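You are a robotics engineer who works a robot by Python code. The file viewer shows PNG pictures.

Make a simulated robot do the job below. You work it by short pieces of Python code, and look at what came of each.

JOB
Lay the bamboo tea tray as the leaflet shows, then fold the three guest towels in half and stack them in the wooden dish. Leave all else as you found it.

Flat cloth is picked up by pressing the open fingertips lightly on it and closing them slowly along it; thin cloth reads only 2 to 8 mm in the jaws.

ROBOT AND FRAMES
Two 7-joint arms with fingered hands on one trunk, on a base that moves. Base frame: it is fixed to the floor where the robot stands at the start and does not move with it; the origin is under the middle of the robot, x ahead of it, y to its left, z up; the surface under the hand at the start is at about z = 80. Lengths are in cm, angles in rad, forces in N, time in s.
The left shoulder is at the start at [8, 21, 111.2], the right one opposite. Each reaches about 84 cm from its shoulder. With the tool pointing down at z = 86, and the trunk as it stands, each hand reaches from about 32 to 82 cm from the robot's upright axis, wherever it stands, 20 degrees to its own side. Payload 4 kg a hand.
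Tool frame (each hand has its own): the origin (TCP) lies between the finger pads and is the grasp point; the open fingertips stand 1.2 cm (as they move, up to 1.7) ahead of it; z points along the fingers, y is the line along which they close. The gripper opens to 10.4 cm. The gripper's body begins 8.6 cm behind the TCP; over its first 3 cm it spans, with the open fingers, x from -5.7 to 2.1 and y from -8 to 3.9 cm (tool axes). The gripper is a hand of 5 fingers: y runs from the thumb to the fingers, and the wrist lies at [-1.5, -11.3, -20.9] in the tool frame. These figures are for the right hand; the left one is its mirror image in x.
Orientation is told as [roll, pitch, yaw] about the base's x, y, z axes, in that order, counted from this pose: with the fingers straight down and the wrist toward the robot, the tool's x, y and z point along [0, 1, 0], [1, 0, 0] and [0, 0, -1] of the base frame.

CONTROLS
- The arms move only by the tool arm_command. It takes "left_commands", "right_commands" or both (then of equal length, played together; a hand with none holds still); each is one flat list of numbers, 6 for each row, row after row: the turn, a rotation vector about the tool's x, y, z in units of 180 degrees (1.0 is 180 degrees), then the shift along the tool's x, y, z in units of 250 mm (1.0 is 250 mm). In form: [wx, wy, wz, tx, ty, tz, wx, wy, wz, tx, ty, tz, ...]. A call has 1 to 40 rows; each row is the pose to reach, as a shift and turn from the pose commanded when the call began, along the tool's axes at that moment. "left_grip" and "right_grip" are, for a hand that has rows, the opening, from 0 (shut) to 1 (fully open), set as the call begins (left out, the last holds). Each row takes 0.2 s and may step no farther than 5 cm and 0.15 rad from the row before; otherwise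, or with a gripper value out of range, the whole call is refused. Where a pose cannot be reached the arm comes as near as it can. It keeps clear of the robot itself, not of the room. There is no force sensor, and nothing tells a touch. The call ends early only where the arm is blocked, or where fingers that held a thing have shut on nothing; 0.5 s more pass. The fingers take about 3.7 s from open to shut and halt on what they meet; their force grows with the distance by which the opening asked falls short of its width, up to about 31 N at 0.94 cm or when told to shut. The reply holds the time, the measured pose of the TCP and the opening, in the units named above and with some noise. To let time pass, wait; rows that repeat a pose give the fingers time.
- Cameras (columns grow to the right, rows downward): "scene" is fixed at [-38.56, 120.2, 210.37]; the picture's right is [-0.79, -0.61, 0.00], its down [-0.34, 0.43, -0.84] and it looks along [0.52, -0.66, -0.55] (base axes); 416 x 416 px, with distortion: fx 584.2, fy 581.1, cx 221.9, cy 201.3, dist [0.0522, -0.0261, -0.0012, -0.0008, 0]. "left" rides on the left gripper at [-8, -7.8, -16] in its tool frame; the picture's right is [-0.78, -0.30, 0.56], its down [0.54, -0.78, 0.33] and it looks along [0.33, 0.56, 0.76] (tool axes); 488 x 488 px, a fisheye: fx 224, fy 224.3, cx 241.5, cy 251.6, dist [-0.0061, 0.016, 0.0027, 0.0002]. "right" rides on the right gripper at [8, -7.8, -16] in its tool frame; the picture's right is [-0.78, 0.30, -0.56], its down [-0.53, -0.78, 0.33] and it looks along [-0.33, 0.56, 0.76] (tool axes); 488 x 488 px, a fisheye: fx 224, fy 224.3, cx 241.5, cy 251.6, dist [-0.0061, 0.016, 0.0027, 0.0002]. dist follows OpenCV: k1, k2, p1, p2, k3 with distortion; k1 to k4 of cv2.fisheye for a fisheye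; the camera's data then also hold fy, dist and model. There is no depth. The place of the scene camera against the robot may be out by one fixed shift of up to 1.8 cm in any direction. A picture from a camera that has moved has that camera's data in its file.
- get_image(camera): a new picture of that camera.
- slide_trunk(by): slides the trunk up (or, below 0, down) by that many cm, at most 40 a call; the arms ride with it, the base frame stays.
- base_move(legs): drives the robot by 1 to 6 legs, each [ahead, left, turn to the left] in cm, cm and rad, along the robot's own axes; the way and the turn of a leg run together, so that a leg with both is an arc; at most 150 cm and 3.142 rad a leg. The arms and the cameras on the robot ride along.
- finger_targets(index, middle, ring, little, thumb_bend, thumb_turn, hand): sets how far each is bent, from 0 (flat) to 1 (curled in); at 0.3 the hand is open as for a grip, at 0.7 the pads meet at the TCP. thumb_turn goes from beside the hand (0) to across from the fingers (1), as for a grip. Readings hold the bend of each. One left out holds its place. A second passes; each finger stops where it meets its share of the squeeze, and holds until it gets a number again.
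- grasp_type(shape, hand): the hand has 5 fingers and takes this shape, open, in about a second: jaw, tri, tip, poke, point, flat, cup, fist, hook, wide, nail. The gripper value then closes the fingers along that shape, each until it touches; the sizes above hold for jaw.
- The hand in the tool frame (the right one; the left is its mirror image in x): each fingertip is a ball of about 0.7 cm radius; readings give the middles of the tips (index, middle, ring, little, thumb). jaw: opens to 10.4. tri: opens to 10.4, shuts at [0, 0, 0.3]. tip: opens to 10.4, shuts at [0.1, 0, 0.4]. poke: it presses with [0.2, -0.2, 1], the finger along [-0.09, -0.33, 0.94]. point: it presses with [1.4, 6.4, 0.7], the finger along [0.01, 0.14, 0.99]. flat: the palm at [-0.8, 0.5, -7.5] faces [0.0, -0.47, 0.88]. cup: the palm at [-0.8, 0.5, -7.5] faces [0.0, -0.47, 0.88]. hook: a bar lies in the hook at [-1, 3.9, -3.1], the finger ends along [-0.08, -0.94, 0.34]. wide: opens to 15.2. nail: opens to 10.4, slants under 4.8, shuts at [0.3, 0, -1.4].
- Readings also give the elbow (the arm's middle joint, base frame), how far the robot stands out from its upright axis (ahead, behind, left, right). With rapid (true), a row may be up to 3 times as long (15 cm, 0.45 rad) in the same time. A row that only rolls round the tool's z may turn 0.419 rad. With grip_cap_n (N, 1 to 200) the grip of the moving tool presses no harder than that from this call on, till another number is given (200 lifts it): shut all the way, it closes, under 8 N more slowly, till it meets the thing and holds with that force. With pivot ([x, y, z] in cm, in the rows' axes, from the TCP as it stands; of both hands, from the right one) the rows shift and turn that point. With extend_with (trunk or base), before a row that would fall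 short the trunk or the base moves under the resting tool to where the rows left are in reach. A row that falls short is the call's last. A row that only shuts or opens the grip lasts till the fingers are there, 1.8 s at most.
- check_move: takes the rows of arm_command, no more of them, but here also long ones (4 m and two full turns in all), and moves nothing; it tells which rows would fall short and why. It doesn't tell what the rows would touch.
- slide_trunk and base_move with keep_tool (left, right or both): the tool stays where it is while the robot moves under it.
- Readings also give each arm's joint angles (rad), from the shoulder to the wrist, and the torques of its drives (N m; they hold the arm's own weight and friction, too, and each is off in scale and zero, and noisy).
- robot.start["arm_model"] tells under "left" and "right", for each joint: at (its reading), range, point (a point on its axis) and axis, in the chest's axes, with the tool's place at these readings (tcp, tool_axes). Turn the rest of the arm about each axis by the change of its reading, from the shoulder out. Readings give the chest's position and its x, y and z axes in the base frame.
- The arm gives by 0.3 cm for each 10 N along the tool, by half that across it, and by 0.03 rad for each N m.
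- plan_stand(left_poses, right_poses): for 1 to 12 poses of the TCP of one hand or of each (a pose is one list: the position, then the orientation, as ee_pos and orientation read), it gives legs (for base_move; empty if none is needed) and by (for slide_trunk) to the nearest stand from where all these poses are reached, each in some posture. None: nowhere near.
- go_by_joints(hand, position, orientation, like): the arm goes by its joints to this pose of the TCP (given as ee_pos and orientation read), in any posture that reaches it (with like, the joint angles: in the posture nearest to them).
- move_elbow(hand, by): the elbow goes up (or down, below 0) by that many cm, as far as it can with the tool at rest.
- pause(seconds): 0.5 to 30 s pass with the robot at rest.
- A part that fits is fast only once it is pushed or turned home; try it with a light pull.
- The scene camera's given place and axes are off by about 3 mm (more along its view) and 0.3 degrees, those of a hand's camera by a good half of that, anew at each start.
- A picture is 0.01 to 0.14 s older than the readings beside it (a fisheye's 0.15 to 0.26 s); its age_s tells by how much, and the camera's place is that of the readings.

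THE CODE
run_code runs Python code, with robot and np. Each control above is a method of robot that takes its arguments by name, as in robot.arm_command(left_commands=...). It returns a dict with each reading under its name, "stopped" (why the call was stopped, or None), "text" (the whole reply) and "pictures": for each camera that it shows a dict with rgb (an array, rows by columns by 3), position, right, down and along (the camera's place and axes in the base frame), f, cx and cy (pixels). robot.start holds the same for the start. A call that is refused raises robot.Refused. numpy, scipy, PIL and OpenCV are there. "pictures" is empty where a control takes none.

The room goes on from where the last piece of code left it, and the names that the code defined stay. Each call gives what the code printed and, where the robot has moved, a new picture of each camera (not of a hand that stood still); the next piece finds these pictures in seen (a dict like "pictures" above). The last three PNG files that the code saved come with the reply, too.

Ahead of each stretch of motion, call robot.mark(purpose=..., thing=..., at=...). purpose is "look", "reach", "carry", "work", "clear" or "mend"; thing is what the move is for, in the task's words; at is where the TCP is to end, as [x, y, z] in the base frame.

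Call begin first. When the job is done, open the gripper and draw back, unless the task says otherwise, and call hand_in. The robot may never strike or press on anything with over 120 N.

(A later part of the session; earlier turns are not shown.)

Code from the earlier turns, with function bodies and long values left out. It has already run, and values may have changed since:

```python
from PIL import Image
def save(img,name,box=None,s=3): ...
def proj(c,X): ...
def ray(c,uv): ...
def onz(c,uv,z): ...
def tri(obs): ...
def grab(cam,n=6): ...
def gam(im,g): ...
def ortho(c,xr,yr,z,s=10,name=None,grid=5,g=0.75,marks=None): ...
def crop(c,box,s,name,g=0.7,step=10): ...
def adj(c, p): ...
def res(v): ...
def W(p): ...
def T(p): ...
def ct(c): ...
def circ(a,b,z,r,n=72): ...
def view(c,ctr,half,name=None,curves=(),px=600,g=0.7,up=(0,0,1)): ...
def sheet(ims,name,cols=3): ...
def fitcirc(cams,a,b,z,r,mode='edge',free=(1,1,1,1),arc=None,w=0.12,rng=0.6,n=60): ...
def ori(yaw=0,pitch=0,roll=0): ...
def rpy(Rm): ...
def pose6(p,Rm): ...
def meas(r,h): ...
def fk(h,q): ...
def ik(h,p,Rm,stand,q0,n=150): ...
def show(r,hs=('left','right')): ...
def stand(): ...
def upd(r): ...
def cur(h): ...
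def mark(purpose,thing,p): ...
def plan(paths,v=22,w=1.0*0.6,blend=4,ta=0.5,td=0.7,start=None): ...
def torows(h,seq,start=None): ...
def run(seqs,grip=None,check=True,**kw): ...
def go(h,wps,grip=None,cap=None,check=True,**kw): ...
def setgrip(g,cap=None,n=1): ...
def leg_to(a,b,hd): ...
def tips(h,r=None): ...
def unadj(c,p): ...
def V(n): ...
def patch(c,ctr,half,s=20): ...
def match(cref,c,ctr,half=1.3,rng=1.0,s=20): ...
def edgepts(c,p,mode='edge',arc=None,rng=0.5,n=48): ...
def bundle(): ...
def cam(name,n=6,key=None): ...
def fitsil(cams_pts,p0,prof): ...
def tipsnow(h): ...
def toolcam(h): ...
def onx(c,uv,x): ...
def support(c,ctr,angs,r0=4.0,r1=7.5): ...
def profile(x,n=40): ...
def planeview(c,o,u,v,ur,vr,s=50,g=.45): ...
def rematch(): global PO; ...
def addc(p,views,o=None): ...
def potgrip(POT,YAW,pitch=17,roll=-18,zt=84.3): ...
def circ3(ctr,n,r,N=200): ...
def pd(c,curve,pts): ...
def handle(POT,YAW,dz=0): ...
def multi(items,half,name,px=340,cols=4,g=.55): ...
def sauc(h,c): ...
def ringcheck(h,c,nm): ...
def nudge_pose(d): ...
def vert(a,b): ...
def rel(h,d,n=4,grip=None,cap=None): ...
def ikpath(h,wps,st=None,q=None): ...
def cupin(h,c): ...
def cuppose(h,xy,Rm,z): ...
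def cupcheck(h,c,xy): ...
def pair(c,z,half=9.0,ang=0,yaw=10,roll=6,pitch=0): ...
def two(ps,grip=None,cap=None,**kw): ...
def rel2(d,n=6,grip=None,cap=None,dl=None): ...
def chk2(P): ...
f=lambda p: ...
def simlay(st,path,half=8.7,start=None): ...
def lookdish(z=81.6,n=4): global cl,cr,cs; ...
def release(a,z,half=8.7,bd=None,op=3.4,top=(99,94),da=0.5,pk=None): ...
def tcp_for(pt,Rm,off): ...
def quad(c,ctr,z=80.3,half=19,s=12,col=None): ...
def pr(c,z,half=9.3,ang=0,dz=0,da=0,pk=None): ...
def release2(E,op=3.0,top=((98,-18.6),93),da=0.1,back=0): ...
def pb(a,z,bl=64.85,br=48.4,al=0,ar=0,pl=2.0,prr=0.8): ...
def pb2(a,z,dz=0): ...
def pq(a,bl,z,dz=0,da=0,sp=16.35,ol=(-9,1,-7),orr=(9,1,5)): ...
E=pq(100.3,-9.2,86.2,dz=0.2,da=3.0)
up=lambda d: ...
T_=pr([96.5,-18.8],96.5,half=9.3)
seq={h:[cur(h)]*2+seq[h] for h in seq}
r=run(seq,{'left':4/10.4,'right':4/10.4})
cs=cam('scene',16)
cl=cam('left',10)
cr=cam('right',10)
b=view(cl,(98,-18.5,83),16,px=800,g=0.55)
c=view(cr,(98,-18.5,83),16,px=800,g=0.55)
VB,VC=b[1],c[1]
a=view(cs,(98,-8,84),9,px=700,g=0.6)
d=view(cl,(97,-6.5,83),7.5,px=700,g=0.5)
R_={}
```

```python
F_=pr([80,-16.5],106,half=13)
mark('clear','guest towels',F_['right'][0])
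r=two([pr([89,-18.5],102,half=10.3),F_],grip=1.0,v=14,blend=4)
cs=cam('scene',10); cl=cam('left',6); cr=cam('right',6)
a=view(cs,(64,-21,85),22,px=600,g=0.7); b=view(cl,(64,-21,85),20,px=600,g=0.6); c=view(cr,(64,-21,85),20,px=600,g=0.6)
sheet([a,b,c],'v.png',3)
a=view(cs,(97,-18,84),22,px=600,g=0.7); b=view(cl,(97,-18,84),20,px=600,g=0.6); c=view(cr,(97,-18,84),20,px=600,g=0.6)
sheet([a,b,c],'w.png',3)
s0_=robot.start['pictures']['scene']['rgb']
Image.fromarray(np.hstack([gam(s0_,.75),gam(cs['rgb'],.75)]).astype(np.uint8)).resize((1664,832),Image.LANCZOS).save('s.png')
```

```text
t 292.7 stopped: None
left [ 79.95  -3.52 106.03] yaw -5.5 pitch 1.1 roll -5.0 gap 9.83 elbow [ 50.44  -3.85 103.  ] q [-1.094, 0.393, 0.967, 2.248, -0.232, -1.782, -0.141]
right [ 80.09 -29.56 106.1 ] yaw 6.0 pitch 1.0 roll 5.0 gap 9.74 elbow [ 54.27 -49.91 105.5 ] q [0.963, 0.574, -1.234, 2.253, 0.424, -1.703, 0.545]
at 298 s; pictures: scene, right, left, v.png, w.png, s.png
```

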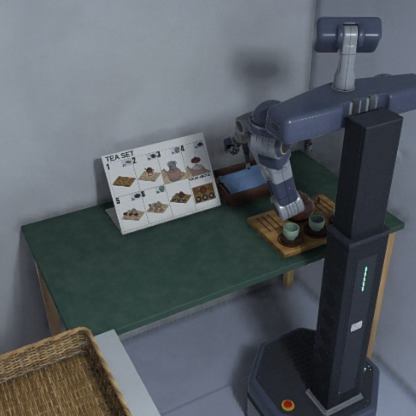

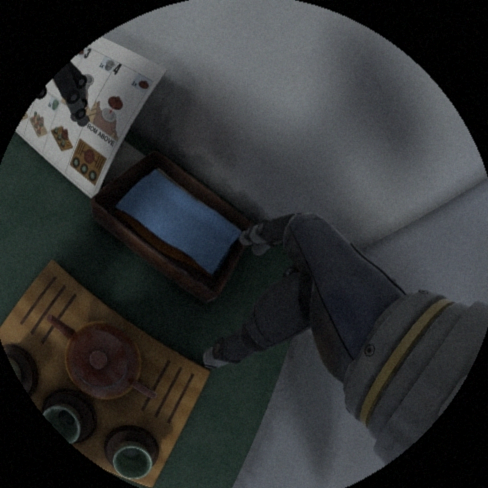

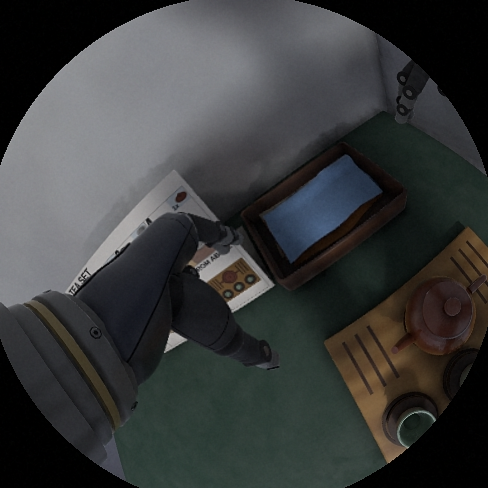

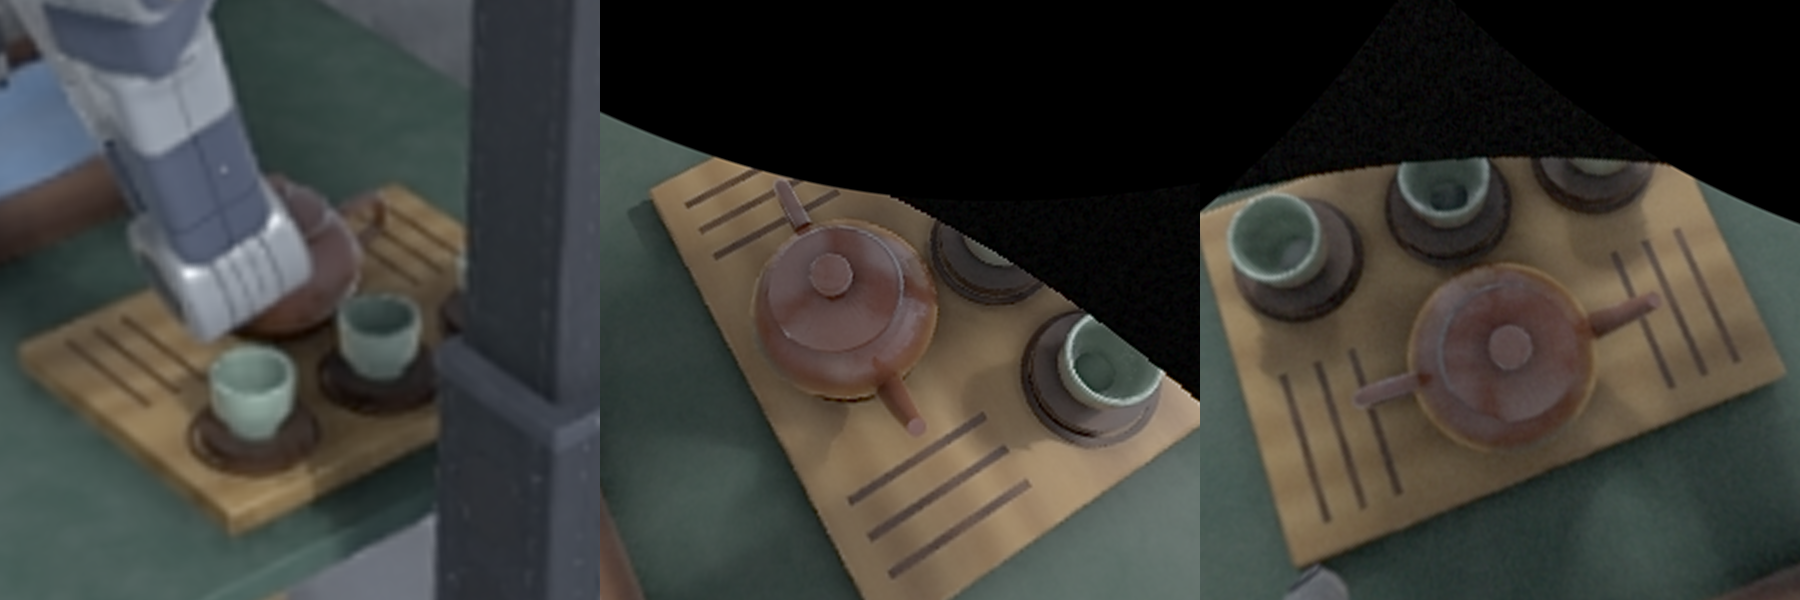

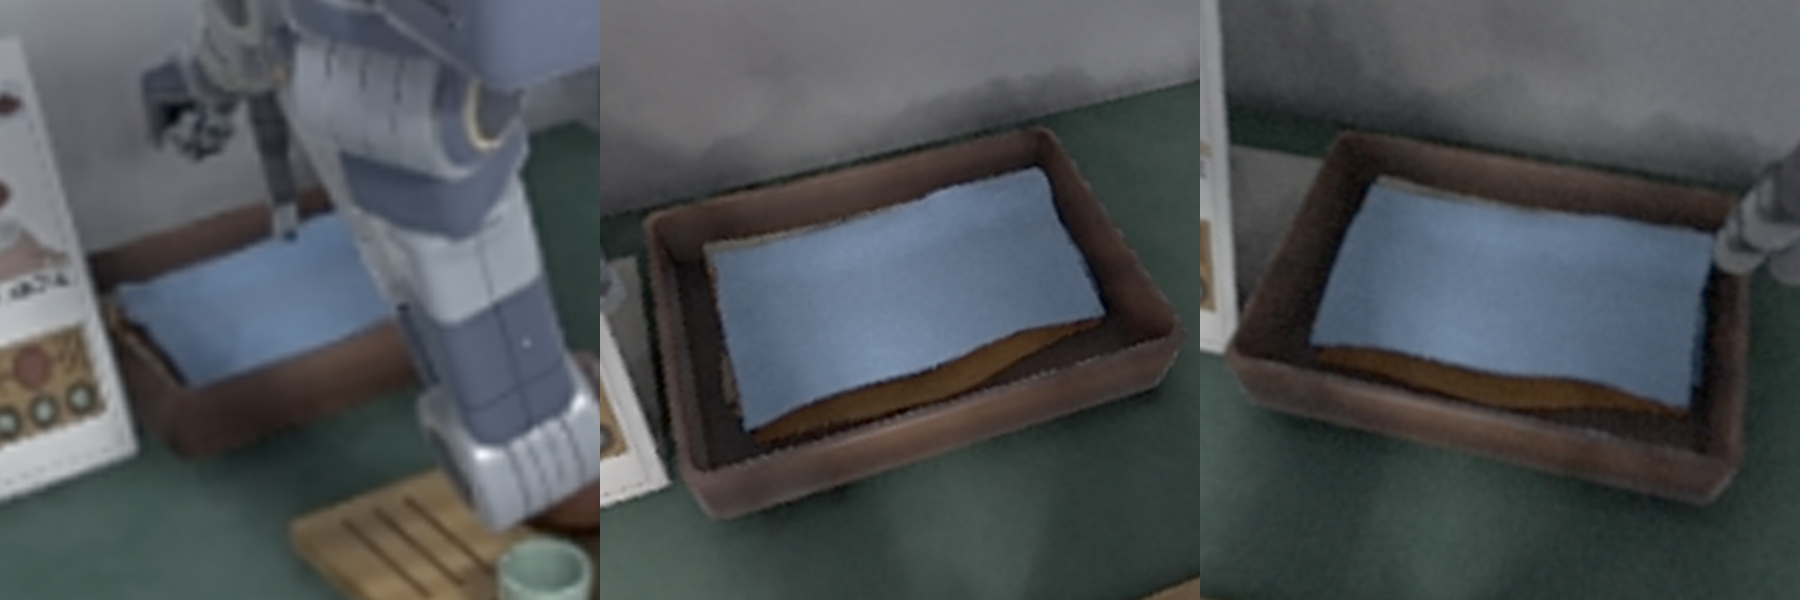

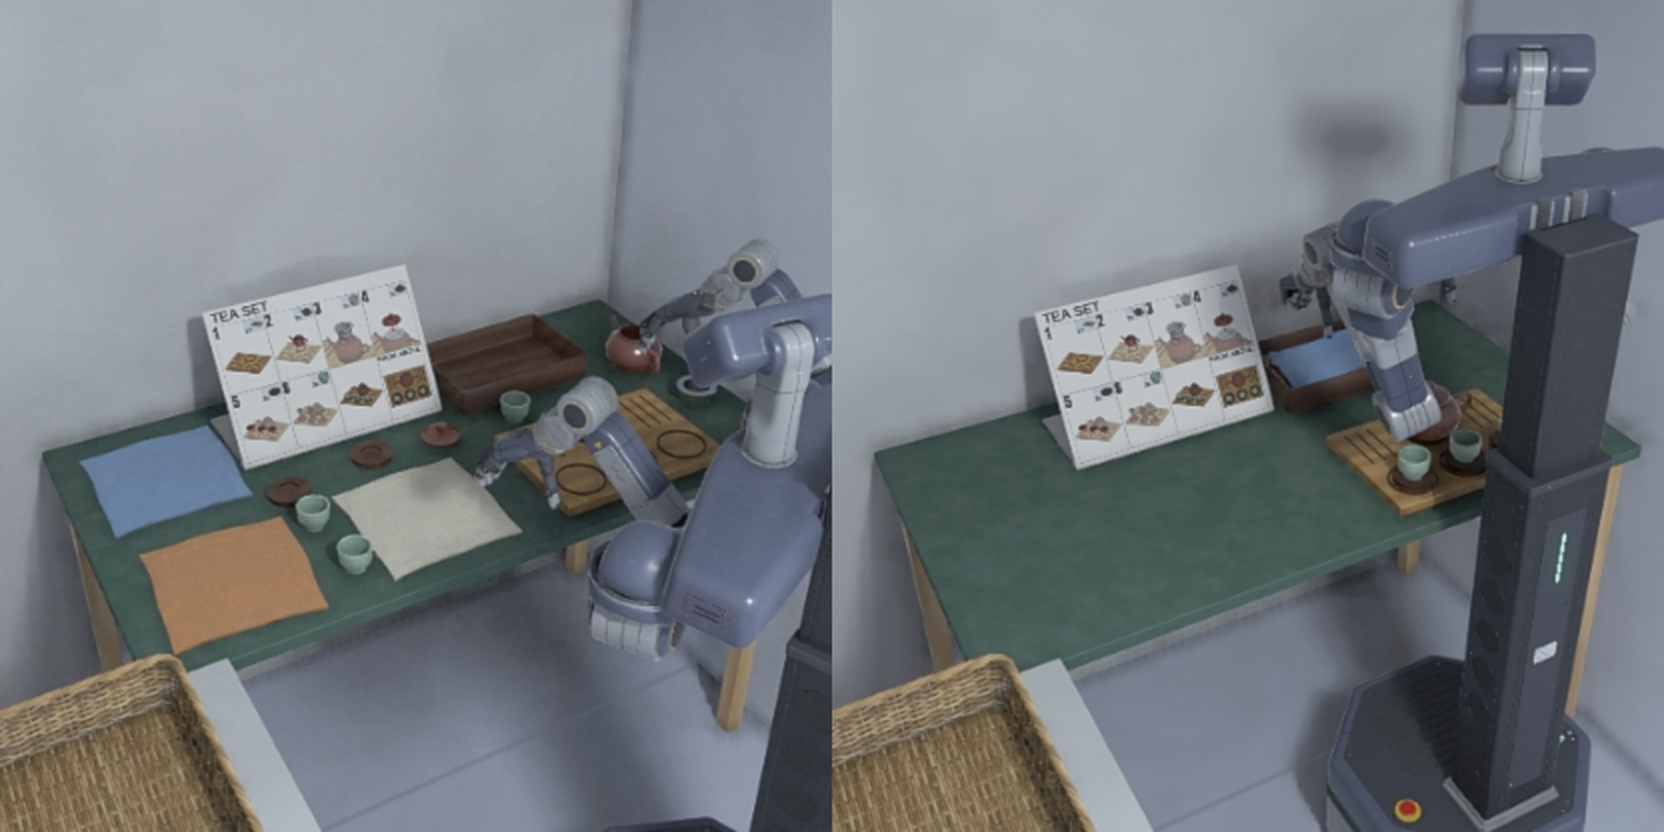

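Request:
hand_in()

```text
Handed in.
```

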